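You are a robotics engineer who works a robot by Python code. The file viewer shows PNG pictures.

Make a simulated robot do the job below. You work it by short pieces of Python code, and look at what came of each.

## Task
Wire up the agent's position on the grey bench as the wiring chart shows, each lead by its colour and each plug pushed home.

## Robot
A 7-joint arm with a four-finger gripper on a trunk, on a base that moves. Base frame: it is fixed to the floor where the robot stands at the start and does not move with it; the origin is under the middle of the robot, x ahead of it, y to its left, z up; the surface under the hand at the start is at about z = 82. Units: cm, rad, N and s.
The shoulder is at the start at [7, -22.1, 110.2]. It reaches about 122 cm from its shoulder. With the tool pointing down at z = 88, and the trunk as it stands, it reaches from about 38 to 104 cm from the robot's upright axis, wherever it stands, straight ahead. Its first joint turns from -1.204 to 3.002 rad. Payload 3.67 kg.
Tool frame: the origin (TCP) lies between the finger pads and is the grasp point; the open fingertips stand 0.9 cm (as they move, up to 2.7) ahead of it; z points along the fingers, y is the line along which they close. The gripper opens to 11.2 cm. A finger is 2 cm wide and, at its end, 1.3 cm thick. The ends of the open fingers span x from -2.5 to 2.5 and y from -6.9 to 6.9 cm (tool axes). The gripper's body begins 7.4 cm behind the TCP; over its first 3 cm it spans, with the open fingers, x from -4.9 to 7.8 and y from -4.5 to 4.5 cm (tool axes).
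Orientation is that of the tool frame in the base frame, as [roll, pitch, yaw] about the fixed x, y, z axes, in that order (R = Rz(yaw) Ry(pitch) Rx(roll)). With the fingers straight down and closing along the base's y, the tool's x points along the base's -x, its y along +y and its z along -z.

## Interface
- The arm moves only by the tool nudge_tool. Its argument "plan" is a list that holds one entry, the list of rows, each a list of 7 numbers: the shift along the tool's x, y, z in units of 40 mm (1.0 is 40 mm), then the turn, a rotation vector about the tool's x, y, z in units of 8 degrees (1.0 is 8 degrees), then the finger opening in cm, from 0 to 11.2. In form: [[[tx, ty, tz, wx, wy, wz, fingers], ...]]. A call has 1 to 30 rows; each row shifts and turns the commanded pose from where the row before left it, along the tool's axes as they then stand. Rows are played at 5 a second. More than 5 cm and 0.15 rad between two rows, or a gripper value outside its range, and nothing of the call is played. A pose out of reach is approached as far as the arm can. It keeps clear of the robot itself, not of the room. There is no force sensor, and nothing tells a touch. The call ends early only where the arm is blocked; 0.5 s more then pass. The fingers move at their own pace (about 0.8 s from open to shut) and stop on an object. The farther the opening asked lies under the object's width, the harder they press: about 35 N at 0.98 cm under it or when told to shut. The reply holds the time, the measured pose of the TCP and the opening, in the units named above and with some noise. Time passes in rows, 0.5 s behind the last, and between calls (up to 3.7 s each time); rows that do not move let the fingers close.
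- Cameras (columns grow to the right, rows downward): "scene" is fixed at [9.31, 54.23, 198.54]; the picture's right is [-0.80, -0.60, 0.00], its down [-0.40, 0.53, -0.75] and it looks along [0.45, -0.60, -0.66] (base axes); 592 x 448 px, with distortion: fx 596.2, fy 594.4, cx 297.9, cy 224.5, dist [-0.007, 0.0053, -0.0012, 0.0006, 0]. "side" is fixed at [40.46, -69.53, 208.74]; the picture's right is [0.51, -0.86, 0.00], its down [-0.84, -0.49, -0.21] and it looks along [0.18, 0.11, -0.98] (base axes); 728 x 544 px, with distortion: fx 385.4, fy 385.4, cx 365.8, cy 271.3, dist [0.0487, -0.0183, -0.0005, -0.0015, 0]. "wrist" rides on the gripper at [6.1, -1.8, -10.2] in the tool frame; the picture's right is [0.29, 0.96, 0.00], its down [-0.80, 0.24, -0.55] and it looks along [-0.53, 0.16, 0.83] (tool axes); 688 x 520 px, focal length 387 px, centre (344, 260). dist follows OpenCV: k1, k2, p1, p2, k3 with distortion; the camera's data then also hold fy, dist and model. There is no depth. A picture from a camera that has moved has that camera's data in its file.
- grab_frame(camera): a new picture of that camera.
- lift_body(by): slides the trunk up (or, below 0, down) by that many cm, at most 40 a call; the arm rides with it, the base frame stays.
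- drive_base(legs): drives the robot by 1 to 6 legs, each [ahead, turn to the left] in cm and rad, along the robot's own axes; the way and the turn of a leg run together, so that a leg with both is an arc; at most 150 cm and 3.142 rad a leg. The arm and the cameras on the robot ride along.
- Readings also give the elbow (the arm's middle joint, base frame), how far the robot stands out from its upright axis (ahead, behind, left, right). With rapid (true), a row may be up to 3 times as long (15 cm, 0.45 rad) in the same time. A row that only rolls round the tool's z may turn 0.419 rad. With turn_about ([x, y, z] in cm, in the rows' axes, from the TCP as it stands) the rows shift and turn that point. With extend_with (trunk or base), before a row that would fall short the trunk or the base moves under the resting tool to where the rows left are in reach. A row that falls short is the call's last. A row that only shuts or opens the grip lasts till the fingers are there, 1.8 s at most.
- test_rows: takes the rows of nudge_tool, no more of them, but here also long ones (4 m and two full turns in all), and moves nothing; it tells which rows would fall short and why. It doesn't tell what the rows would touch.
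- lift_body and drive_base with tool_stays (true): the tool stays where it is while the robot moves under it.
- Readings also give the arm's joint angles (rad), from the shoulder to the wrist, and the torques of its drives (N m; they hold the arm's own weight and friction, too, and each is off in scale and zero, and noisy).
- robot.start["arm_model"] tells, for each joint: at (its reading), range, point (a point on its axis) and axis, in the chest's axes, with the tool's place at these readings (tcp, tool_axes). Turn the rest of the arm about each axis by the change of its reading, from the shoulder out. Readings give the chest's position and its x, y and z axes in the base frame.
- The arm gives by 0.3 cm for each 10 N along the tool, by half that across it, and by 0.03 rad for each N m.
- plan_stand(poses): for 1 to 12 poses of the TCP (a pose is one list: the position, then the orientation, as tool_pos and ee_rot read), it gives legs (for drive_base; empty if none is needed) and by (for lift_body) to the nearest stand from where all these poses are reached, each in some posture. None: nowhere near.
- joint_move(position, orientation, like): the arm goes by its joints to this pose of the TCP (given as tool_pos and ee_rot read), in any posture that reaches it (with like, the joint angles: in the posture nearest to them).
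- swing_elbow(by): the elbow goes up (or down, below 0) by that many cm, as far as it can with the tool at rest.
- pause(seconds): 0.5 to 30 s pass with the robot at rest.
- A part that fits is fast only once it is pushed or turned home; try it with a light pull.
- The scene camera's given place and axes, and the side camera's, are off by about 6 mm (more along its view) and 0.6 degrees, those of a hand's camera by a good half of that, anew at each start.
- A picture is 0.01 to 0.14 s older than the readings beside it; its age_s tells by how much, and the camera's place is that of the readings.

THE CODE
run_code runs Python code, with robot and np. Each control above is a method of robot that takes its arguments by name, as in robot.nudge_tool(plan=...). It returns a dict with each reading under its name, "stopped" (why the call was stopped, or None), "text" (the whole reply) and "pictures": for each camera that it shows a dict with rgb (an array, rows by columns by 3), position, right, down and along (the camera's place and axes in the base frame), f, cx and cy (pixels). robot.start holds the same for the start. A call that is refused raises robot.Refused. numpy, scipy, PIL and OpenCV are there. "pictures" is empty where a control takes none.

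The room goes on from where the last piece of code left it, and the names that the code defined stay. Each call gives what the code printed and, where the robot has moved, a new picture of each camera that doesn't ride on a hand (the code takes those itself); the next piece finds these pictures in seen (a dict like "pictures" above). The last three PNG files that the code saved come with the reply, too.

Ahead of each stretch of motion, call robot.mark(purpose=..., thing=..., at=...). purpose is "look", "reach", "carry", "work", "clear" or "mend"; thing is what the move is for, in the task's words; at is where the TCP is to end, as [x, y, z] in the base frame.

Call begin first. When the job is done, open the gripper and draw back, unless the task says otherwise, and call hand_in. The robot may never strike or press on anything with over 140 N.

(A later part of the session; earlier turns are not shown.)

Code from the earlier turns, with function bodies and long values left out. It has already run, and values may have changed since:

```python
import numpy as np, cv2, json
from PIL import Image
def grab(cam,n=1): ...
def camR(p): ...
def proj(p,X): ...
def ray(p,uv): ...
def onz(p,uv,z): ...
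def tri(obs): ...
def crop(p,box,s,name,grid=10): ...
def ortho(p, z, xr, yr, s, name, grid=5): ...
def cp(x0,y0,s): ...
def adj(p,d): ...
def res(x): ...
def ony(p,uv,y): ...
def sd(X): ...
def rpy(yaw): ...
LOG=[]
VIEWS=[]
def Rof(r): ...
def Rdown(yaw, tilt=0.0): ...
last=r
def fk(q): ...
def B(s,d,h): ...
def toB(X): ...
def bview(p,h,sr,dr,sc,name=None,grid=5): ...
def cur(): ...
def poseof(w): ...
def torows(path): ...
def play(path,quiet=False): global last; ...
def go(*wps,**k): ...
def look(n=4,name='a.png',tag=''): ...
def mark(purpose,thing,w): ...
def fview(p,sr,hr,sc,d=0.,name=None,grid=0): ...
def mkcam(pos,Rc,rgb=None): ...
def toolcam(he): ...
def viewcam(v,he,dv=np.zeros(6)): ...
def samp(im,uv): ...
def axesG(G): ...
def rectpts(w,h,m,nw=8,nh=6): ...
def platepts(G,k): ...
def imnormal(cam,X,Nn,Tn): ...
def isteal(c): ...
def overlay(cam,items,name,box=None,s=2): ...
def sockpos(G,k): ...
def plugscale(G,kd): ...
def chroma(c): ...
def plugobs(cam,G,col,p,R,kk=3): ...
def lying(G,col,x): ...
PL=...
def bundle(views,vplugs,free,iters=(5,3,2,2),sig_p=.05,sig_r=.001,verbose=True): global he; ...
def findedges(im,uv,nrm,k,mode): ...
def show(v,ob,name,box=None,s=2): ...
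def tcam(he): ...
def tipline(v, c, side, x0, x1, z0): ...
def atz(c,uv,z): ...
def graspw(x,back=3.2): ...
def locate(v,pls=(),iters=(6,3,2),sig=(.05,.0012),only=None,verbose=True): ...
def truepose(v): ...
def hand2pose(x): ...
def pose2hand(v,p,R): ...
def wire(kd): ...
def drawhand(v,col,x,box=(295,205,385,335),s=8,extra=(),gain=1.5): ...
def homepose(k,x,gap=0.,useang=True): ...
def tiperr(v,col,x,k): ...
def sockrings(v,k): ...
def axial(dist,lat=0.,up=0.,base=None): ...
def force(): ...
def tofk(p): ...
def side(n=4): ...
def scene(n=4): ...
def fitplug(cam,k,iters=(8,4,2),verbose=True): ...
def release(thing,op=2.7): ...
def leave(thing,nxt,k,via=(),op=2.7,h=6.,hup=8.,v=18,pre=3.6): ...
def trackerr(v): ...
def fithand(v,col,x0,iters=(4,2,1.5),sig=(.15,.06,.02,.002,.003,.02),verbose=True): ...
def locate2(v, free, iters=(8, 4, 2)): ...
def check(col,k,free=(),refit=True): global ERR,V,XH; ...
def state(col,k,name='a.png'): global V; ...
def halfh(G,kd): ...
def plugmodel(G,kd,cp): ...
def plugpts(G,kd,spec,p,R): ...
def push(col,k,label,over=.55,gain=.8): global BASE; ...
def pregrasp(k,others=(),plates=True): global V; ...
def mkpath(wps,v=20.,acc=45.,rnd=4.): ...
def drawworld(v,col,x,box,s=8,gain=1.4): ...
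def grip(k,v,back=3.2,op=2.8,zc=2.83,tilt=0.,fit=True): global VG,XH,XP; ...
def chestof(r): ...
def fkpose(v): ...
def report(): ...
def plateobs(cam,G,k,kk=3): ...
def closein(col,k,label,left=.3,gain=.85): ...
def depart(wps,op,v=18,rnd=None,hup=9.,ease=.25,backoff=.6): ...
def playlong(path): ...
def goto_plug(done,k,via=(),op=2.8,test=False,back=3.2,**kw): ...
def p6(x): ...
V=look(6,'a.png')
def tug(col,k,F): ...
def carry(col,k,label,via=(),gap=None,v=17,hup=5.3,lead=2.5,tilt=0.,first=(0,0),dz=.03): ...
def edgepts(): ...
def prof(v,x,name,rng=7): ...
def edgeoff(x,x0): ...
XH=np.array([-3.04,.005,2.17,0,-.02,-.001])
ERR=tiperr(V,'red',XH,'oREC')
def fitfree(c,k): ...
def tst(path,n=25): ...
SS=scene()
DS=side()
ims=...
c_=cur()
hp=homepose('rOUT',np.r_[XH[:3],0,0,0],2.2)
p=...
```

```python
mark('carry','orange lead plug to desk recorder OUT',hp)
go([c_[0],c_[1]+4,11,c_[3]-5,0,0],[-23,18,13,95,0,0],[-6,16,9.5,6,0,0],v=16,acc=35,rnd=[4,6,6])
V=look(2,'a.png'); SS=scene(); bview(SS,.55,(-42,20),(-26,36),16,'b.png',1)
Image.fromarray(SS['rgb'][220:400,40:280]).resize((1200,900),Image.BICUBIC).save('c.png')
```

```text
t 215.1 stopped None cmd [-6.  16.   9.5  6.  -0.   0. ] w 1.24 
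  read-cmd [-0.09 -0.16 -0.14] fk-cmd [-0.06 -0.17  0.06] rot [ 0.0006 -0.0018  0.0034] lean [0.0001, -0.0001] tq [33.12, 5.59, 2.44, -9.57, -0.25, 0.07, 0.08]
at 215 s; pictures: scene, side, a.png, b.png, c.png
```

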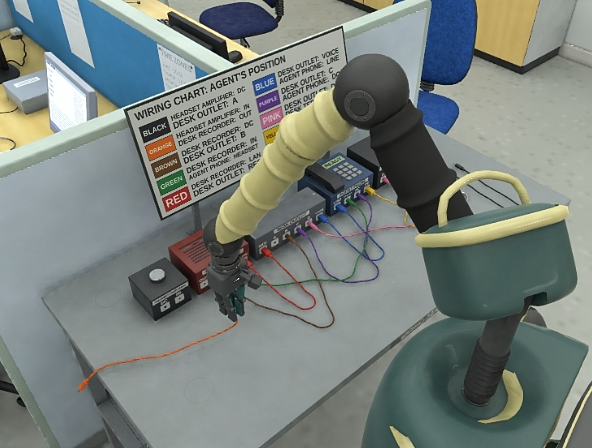

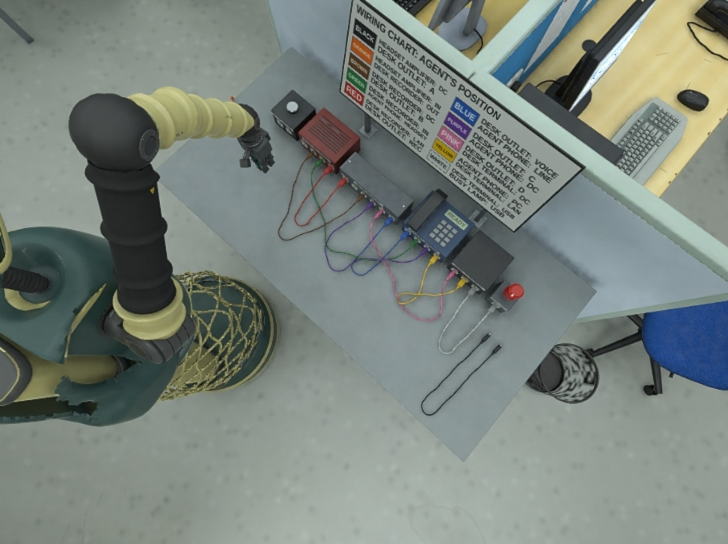

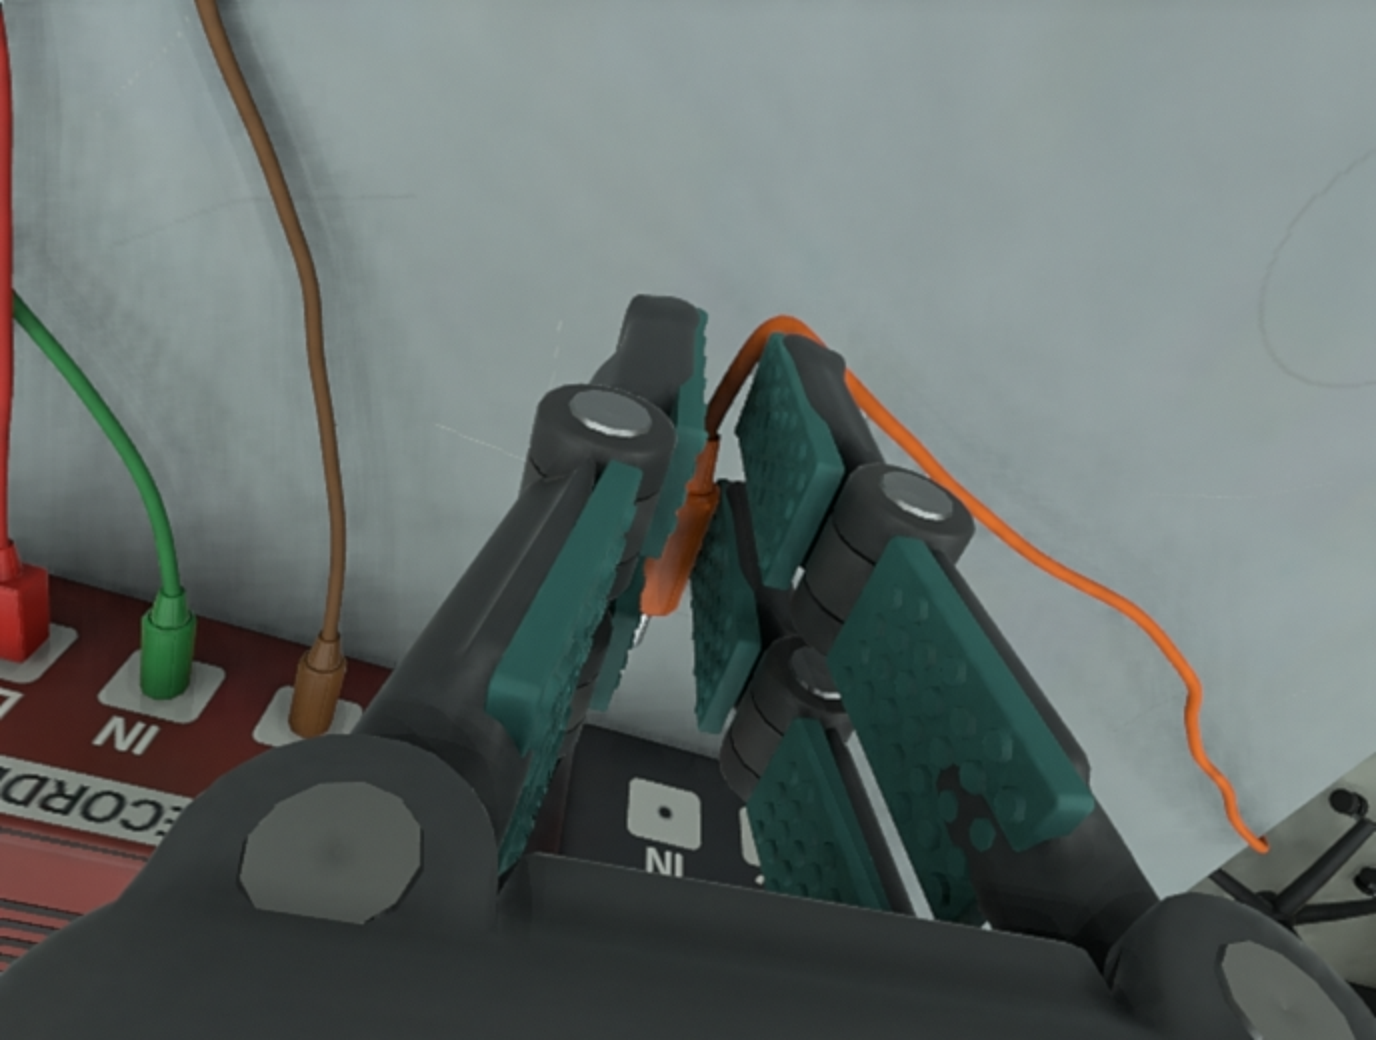

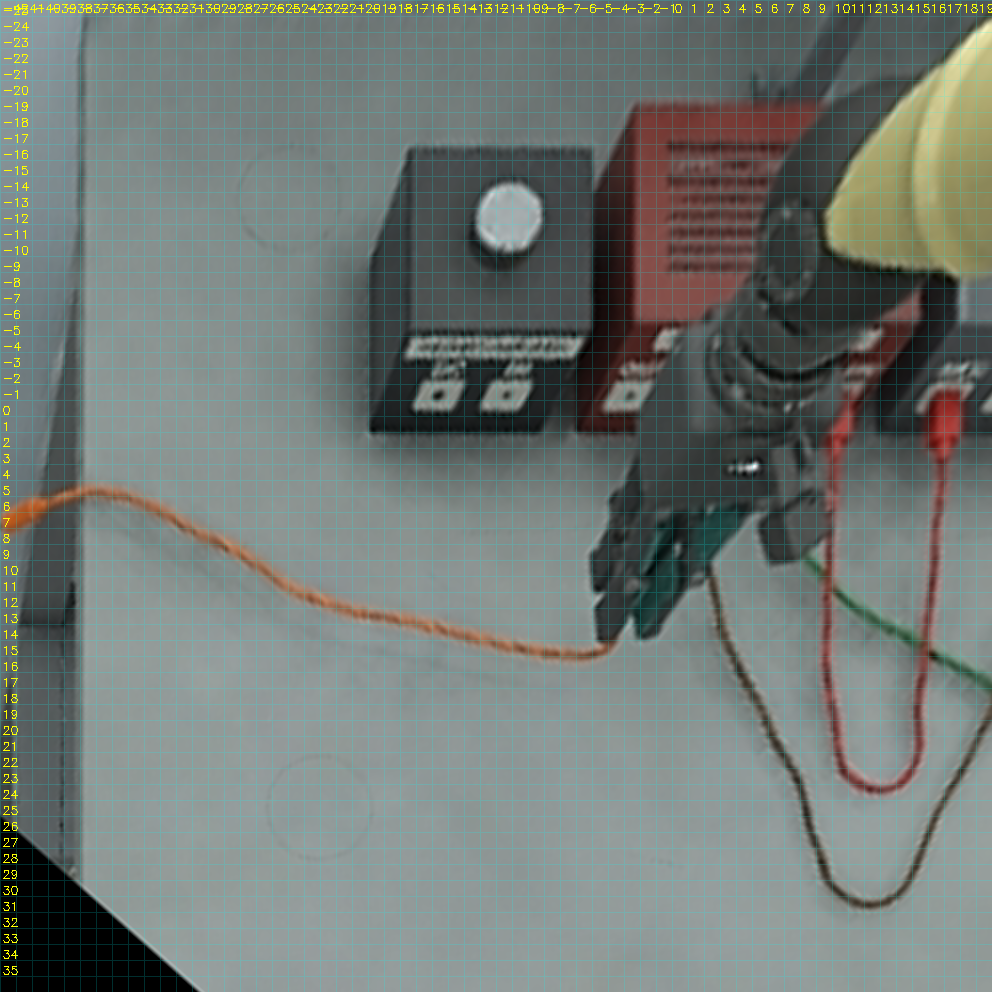

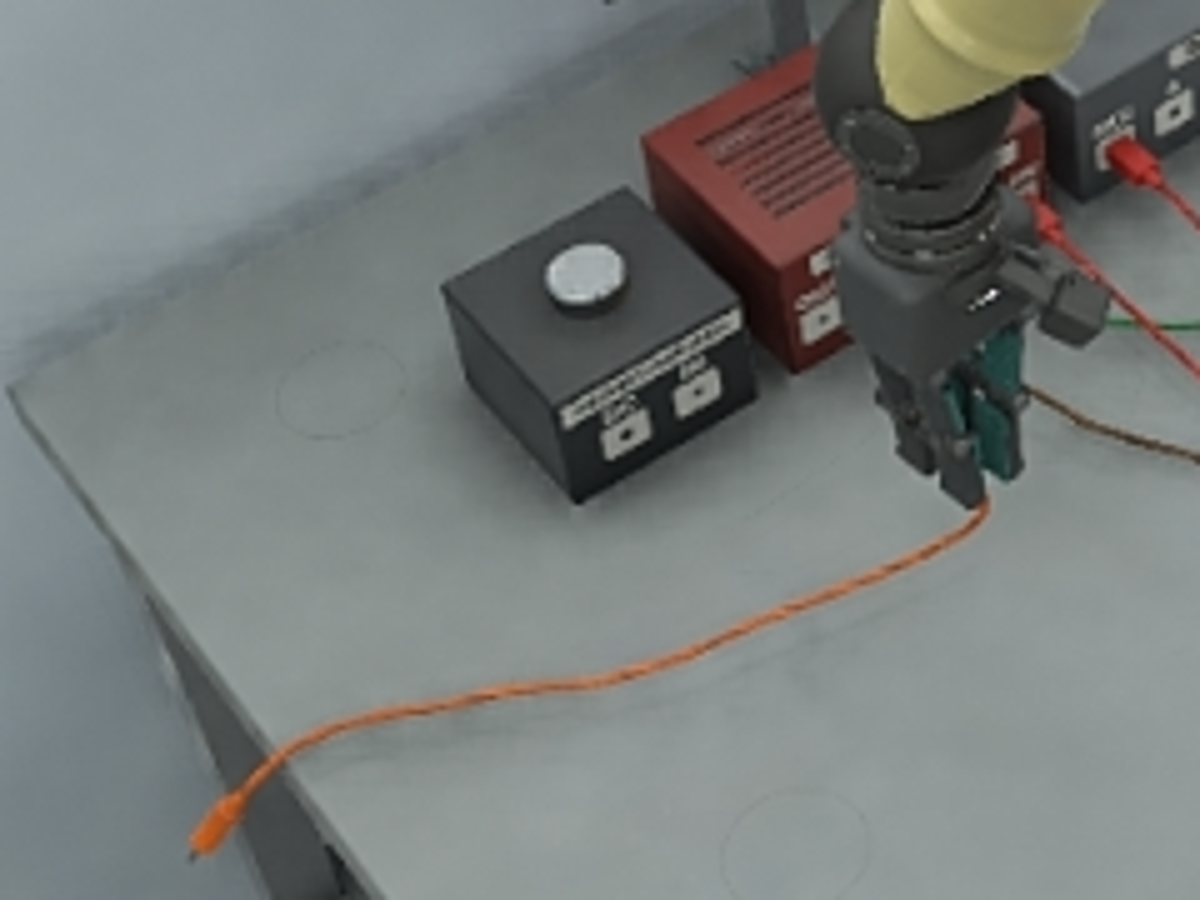

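```python
w=[11,17,11.5,6,0,0]
mark('mend','orange lead, free plug back onto the bench',w)
go(w,v=10,acc=25)
SS=scene(); bview(SS,.55,(-42,20),(-10,36),16,'b.png',1)
Image.fromarray(SS['rgb'][220:400,40:280]).resize((1200,900),Image.BICUBIC).save('c.png')
```

```text
t 218.0 stopped None cmd [11.  17.  11.5  6.  -0.   0. ] w 1.24 
  read-cmd [-0.14 -0.5  -0.33] fk-cmd [ 0.02 -0.42 -0.27] rot [ 0.0002 -0.0015  0.0048] lean [0.0001, -0.0003] tq [30.35, -5.79, 4.75, -10.53, -0.09, 0.04, -0.11]
at 218 s; pictures: scene, side, b.png, c.png
```

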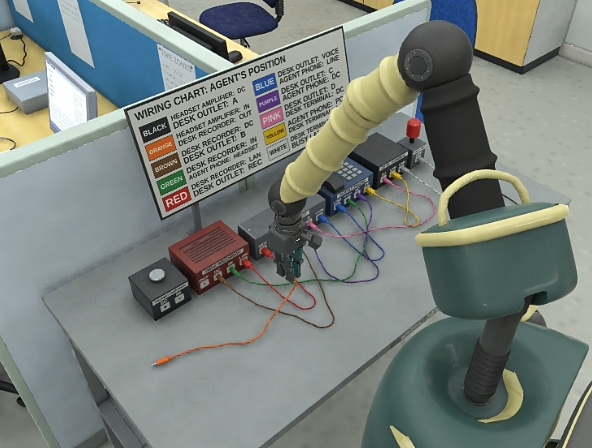

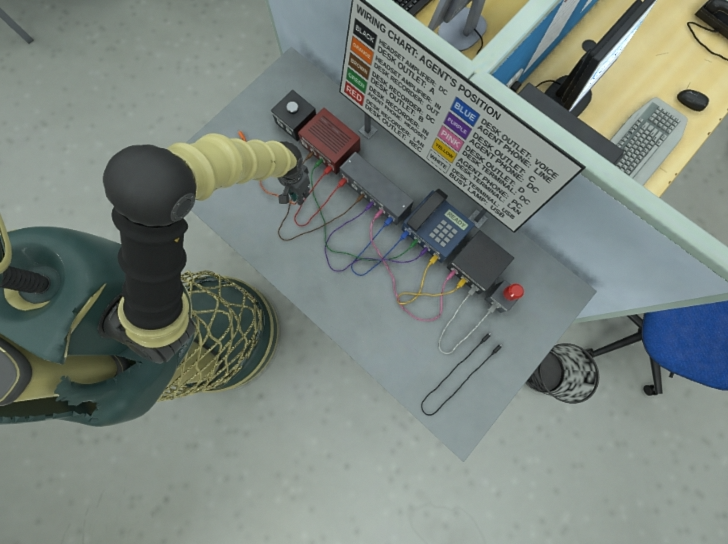

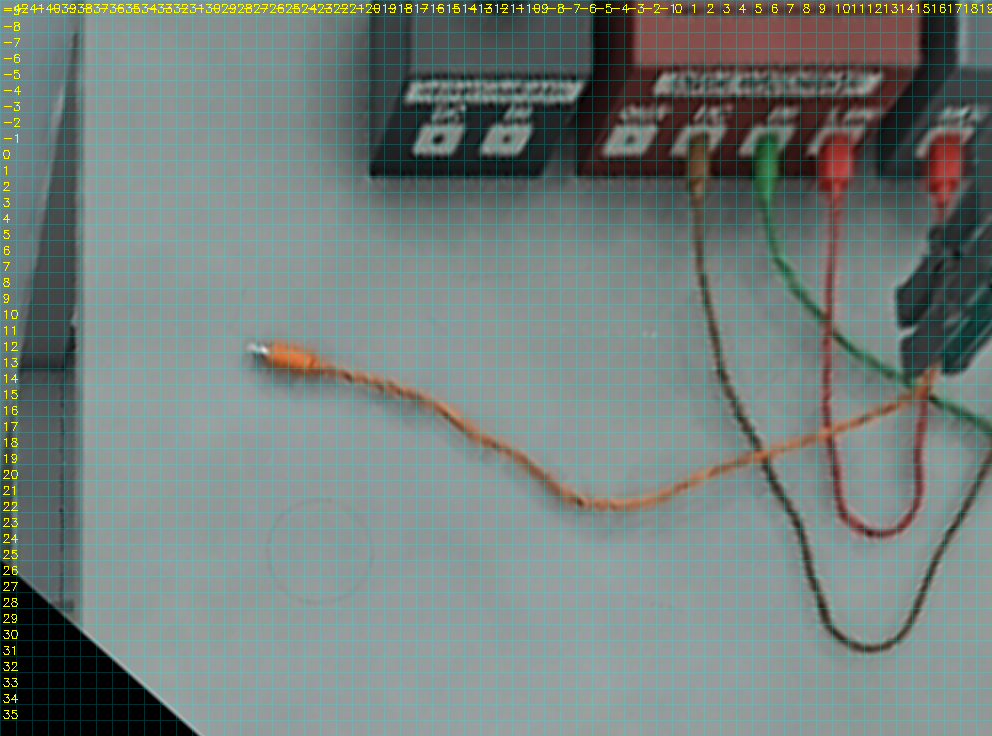

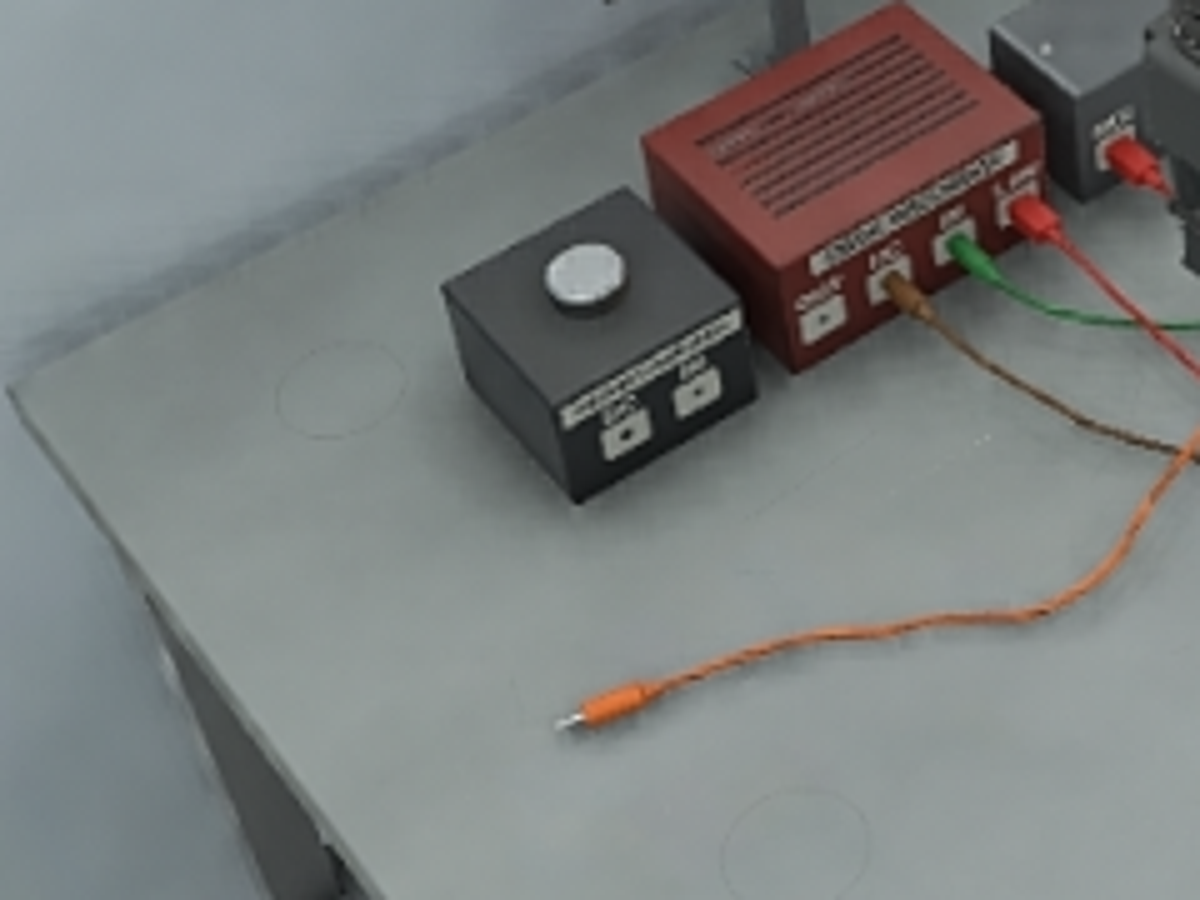

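```python
hp=homepose('rOUT',np.r_[XH[:3],0,0,0],2.2); hp[2]+=.08
mark('carry','orange lead plug to desk recorder OUT',hp)
go([-2.5,12.5,8,0,0,0],hp+[0,2.5,0,0,0,0],hp,v=15,acc=35,rnd=[5,2])
check('orange','rOUT',refit=False)
SS=scene(); bview(SS,.55,(-42,20),(-10,36),16,'c.png',1)
```

```text
t 220.3 stopped None cmd [-3.73  6.    5.18 -0.22 -0.    0.  ] w 1.24 
  read-cmd [-0.05 -0.47 -0.23] fk-cmd [ 0.02 -0.44 -0.1 ] rot [ 0.0036 -0.0003 -0.0001] lean [0.0001, -0.0002] tq [41.36, 2.06, 2.8, -10.87, -0.07, 0.26, 0.14]
locate dv(s,d,h) [ 0.093  0.006 -0.087] [-0.0009  0.0007 -0.0012] rms px 0.21 [('aDC', 33), ('rOUT', 21), ('rDC', 9), ('rIN', 21), ('rLAN', 10)]
tip: right 0.125 up -0.110 | shoulder gap 1.762 | roll -0.26 pitch(down) 0.04 yaw(left) -0.24
force [-0.1 -0.2]
at 220 s; pictures: scene, side, a.png, b.png, c.png
```

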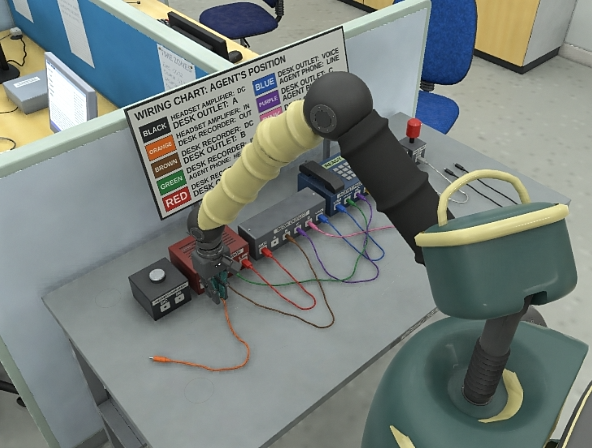

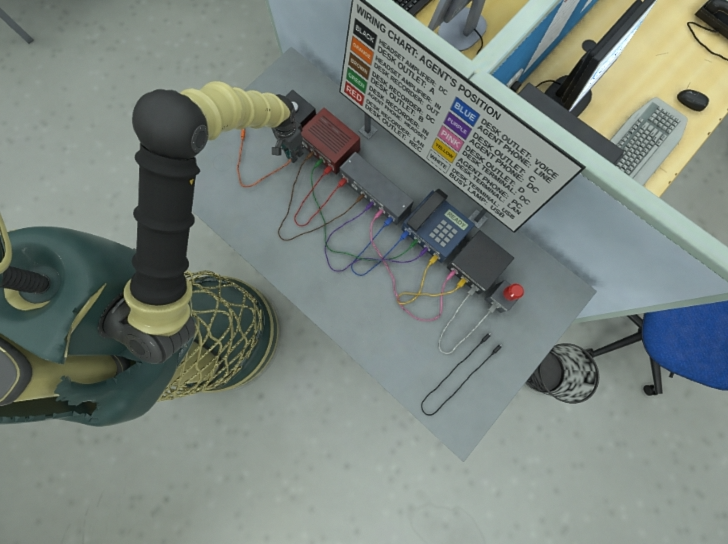

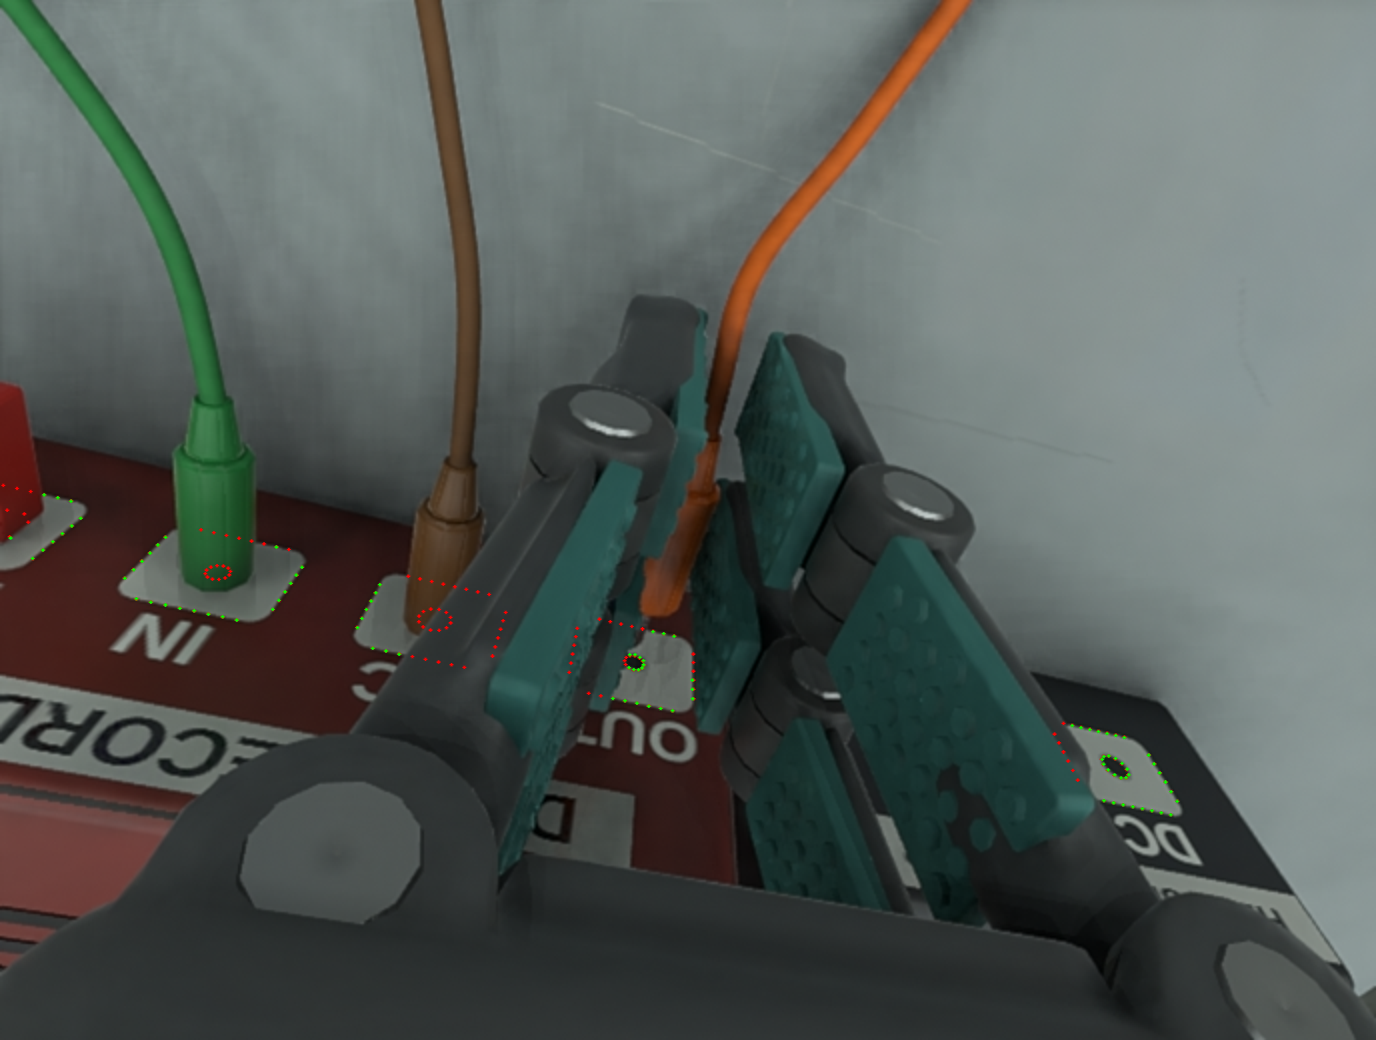

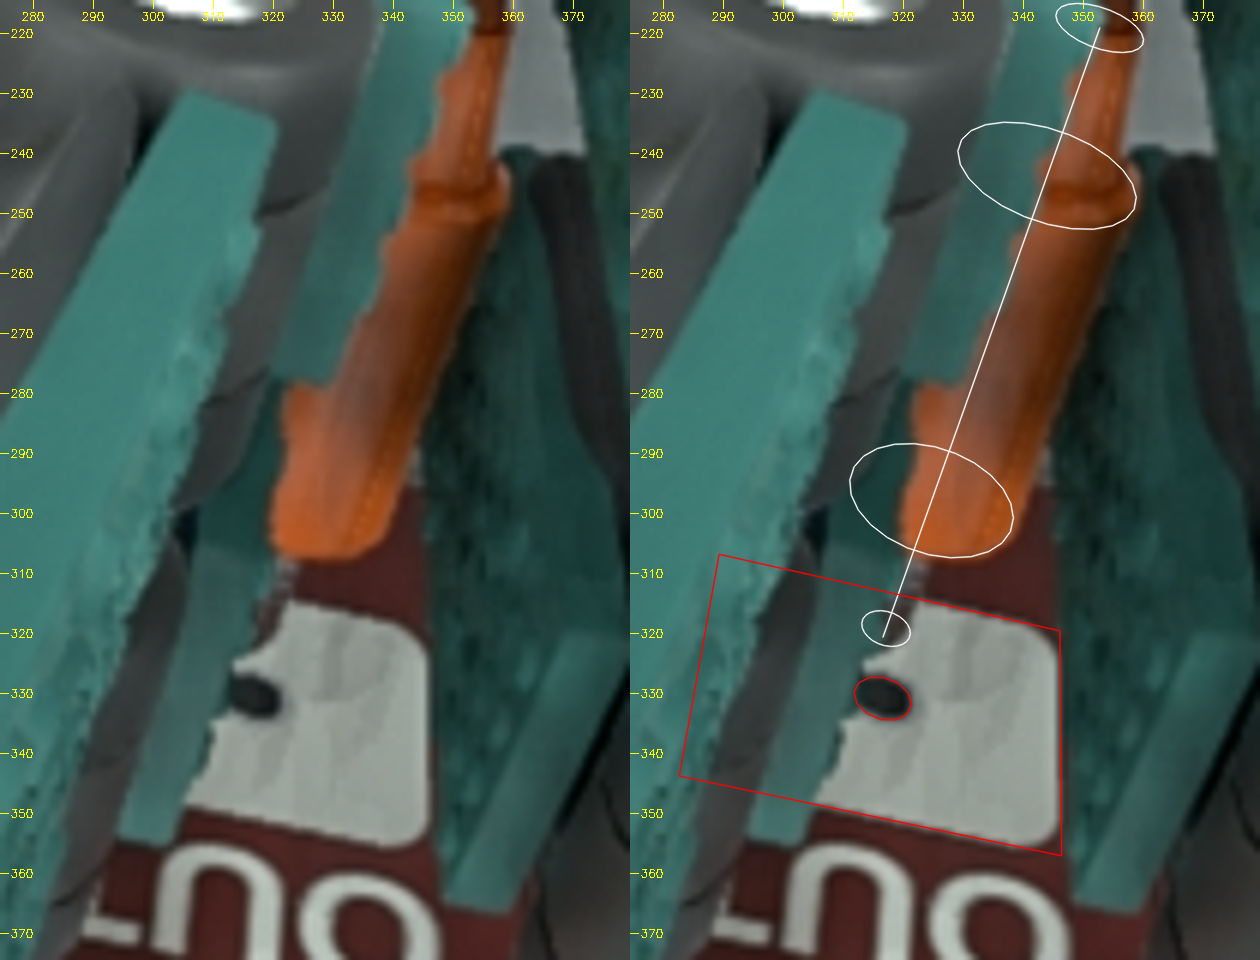

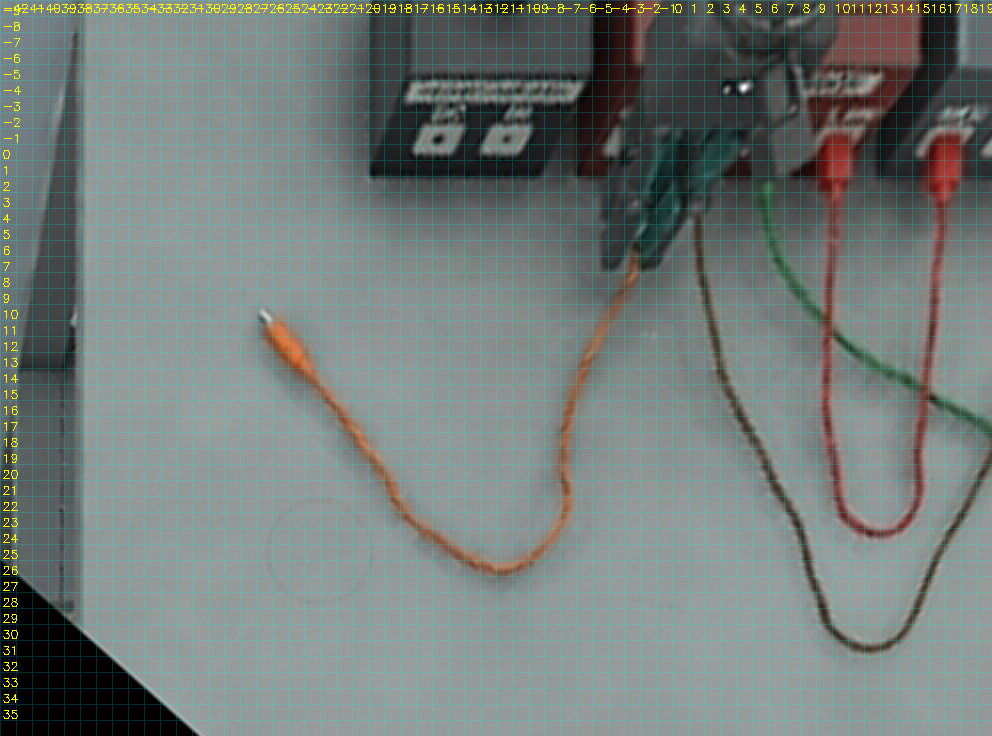

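```python
closein('orange','rOUT','desk recorder OUT',left=.25,gain=.75)
if abs(ERR[0][0])<.11 and abs(ERR[0][2])<.11:
    e,F=push('orange','rOUT','desk recorder OUT',over=.66,gain=.85)
    if abs(e[1])<.13 and F[0]>9: tug('orange','rOUT',F)
SS=scene(); PL['orange1']=[-24.7,10.3,42]; fitplug(SS,'orange1',(3,2,1.5))
```

```text
t 220.8 stopped None cmd [-3.83  5.79  5.27 -0.22 -0.    0.  ] w 1.24 
  read-cmd [-0.   -0.32 -0.33] fk-cmd [ 0.1  -0.24 -0.29] rot [ 0.0037  0.0007 -0.0001] lean [0.0003, -0.0002] tq [42.26, 1.43, 2.63, -10.52, -0.12, 0.21, -0.04]
locate dv(s,d,h) [ 0.02  -0.049  0.02 ] [-0.001   0.0005 -0.0012] rms px 0.17 [('aDC', 33), ('rOUT', 21), ('rDC', 9), ('rIN', 23), ('rLAN', 9)]
tip: right 0.045 up -0.112 | shoulder gap 1.696 | roll -0.27 pitch(down) 0.08 yaw(left) -0.24
force [-0.1  0.3]
orange1 [-24.87  10.35  38.94] was [-24.7  10.3  42. ] n 43 rms px 0.11
at 221 s; pictures: scene, side, a.png, b.png
```

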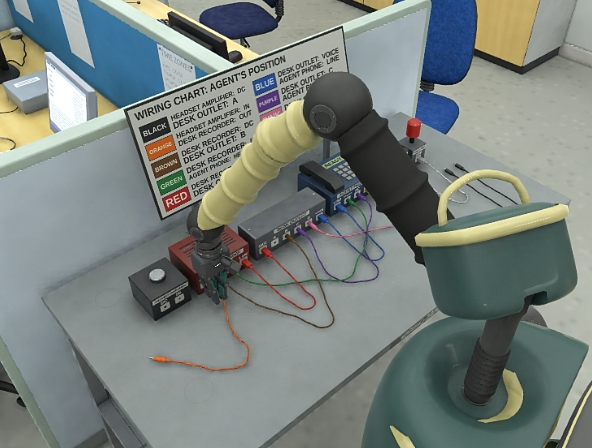

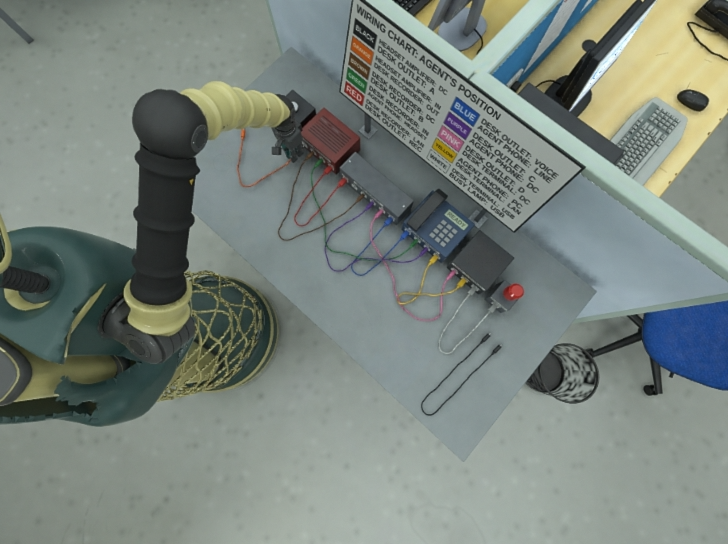

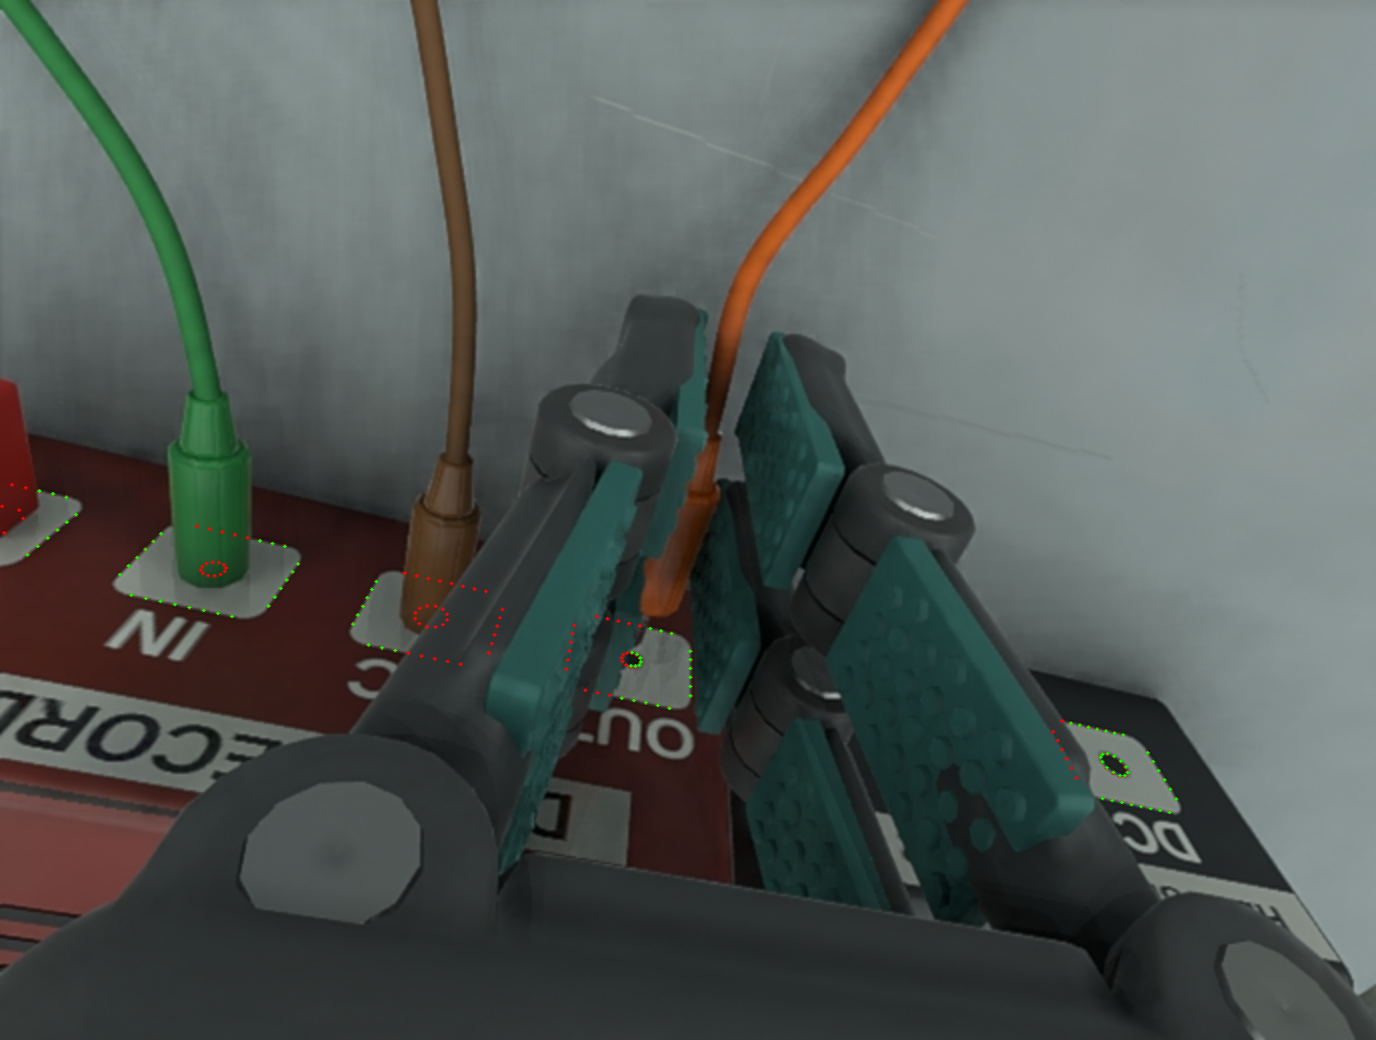

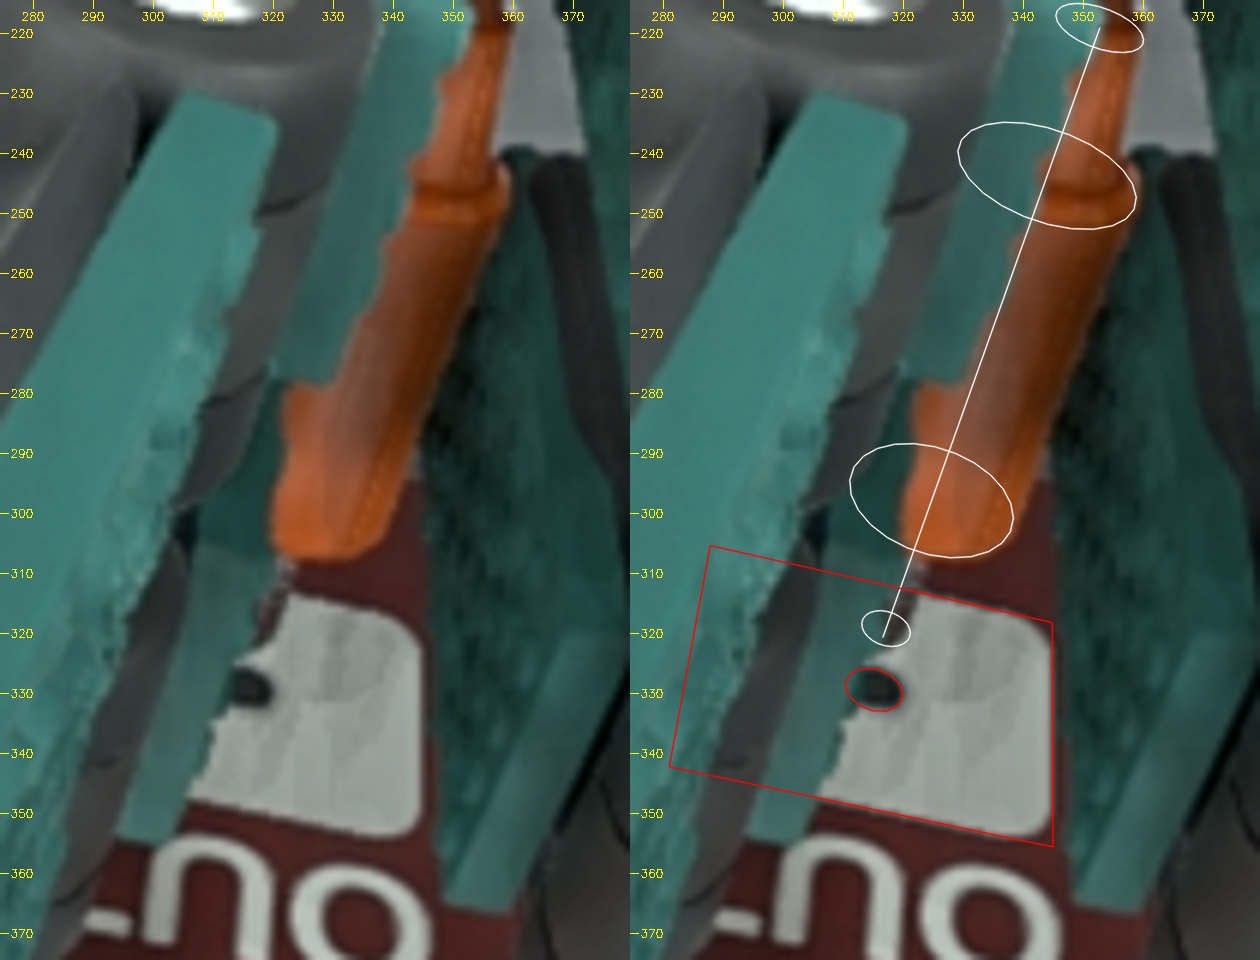

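```python
e,F=push('orange','rOUT','desk recorder OUT',over=.66,gain=1.0)
if abs(e[1])<.13 and F[0]>9: tug('orange','rOUT',F)
SS=scene(); fitplug(SS,'orange1',(3,2,1.5));
```

```text
t 222.4 stopped None cmd [-3.86  3.43  5.38 -0.22 -0.    0.  ] w 1.24 
  read-cmd [-0.06  0.41 -0.4 ] fk-cmd [ 0.12  0.2  -0.33] rot [0.0021 0.0118 0.0013] lean [-0.0005, 0.0] tq [48.97, 4.56, -1.46, -22.09, -1.19, 3.26, -0.09]
tip: right -0.019 up -0.069 | shoulder gap -0.070 | roll -0.14 pitch(down) 0.72 yaw(left) -0.24
force [14.3  2. ]
t 223.0 stopped None cmd [-3.87  4.25  5.38 -0.22 -0.    0.  ] w 1.24 
  read-cmd [-0.07 -0.38 -0.44] fk-cmd [ 0.12 -0.41 -0.26] rot [0.0028 0.0007 0.0024] lean [0.001, -0.0003] tq [44.58, 1.7, 2.81, -7.54, -0.01, -1.41, 0.16]
tip: right -0.021 up -0.050 | shoulder gap -0.067 | roll -0.12 pitch(down) 0.12 yaw(left) -0.35
force [-6.4  2.7]
orange1 [-24.86  10.31  37.94] was [-24.87  10.35  38.94] n 43 rms px 0.14
at 223 s; pictures: scene, side, a.png, b.png
```

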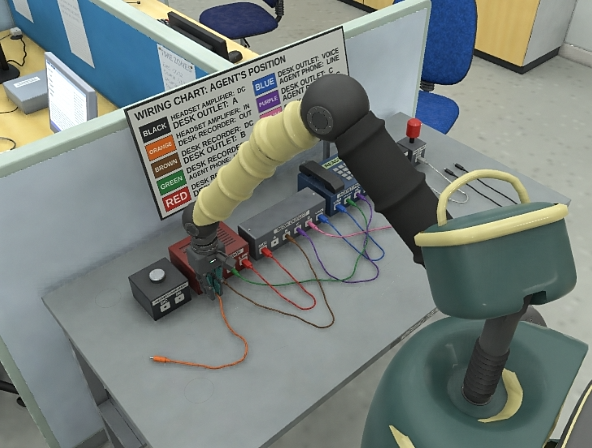

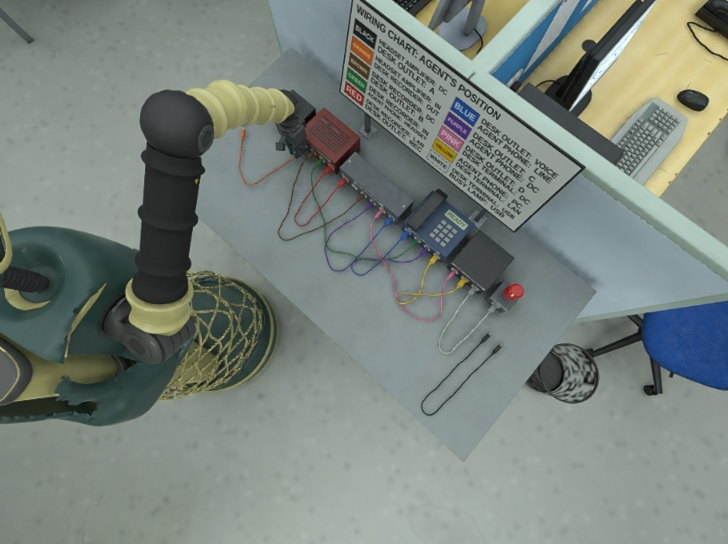

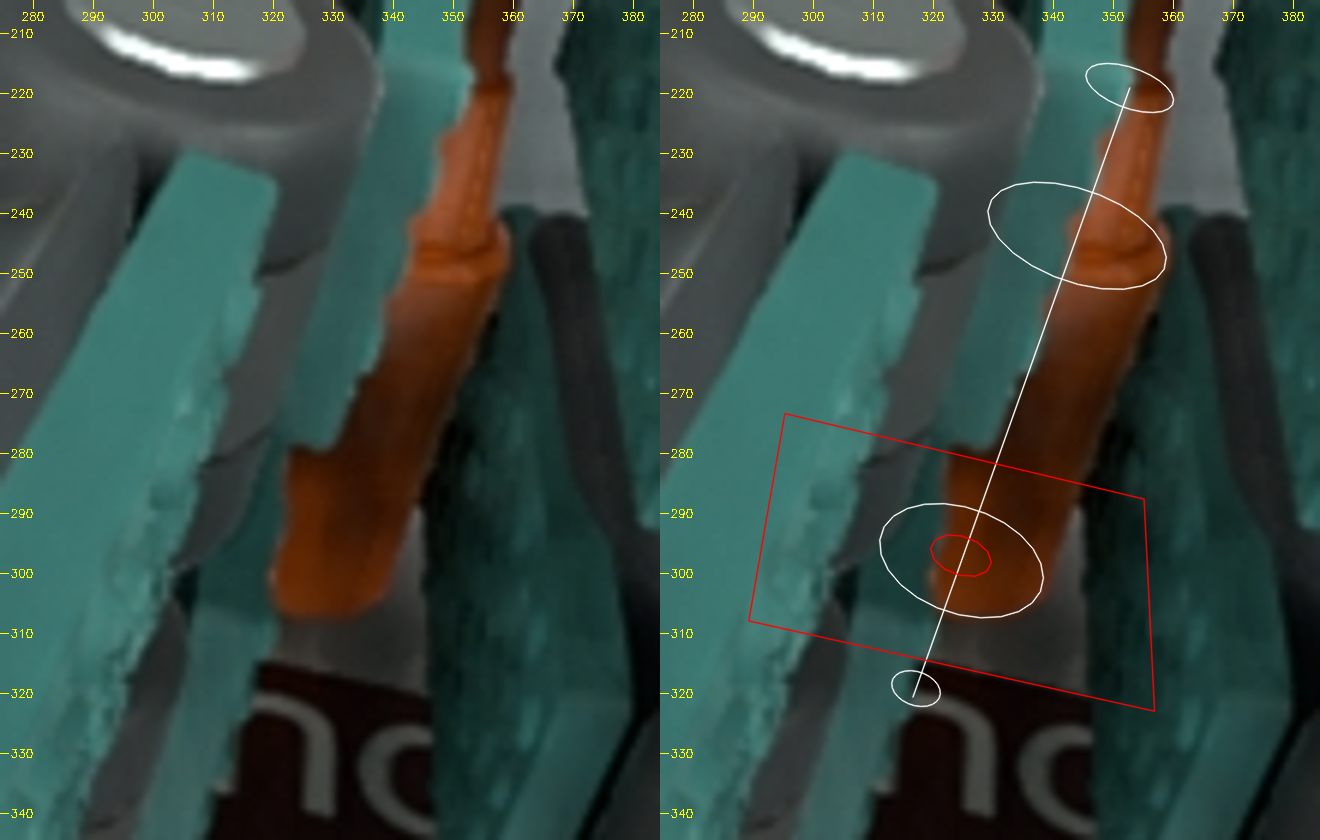

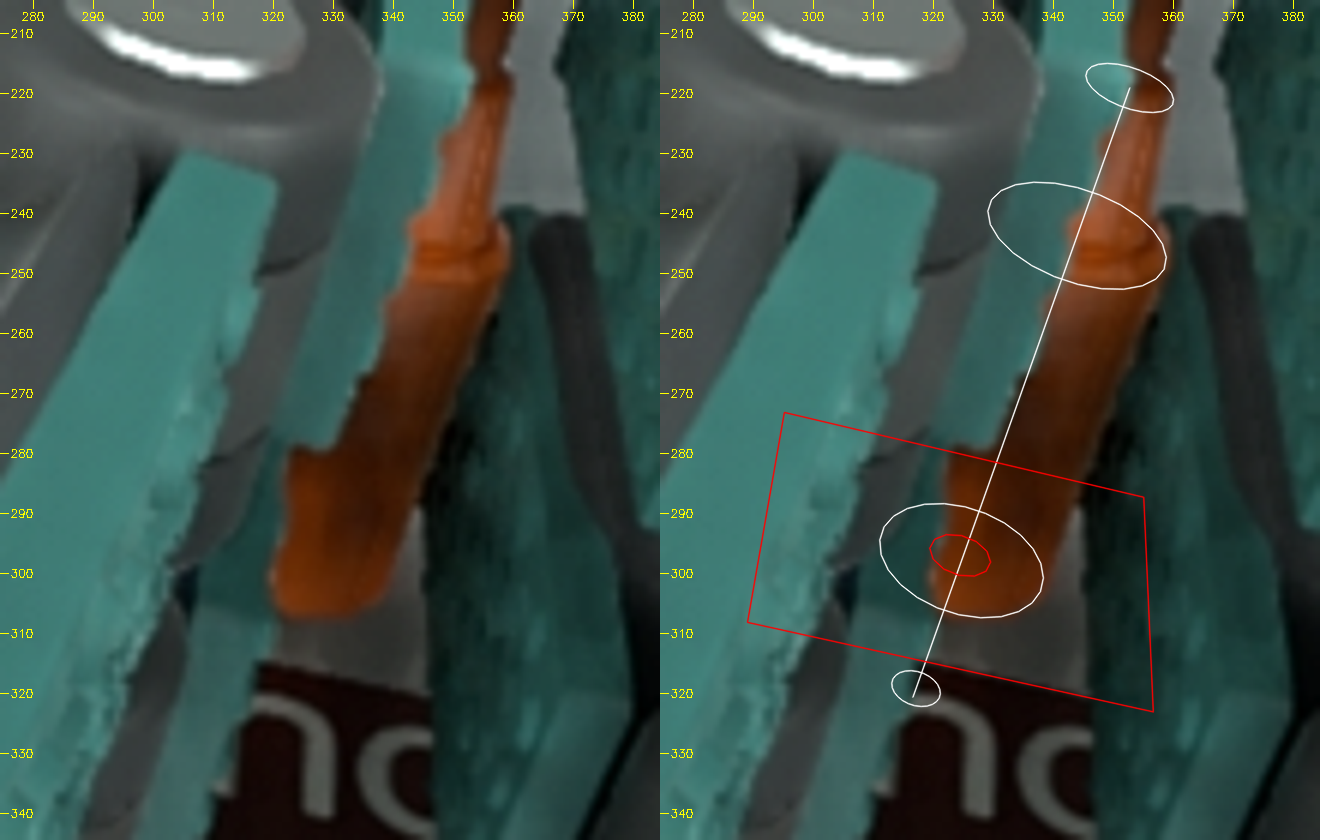

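```python
goto_plug('orange lead plug','orange1',via=[[-18,11,9.5,29,0,3.6]],op=2.8,v=19,ease=.3,test=True)
pregrasp('orange1')
```

```text
every row is in reach
t 225.9 stopped None cmd [-22.9   12.83   6.    37.94  -0.     3.6 ] w 3.56 
  read-cmd [ 0.05 -0.18 -0.45] fk-cmd [ 0.06 -0.05 -0.39] rot [0.0002 0.0049 0.004 ] lean [0.0004, -0.0003] tq [40.52, 10.25, 5.29, -10.65, -0.12, 0.23, -0.02]
nothing seen
few plates: arm pose used
orange1 [-25.    10.41  37.89] was [-24.86  10.31  37.94] n 43 rms px 0.21
at 226 s; pictures: scene, side, a.png
```

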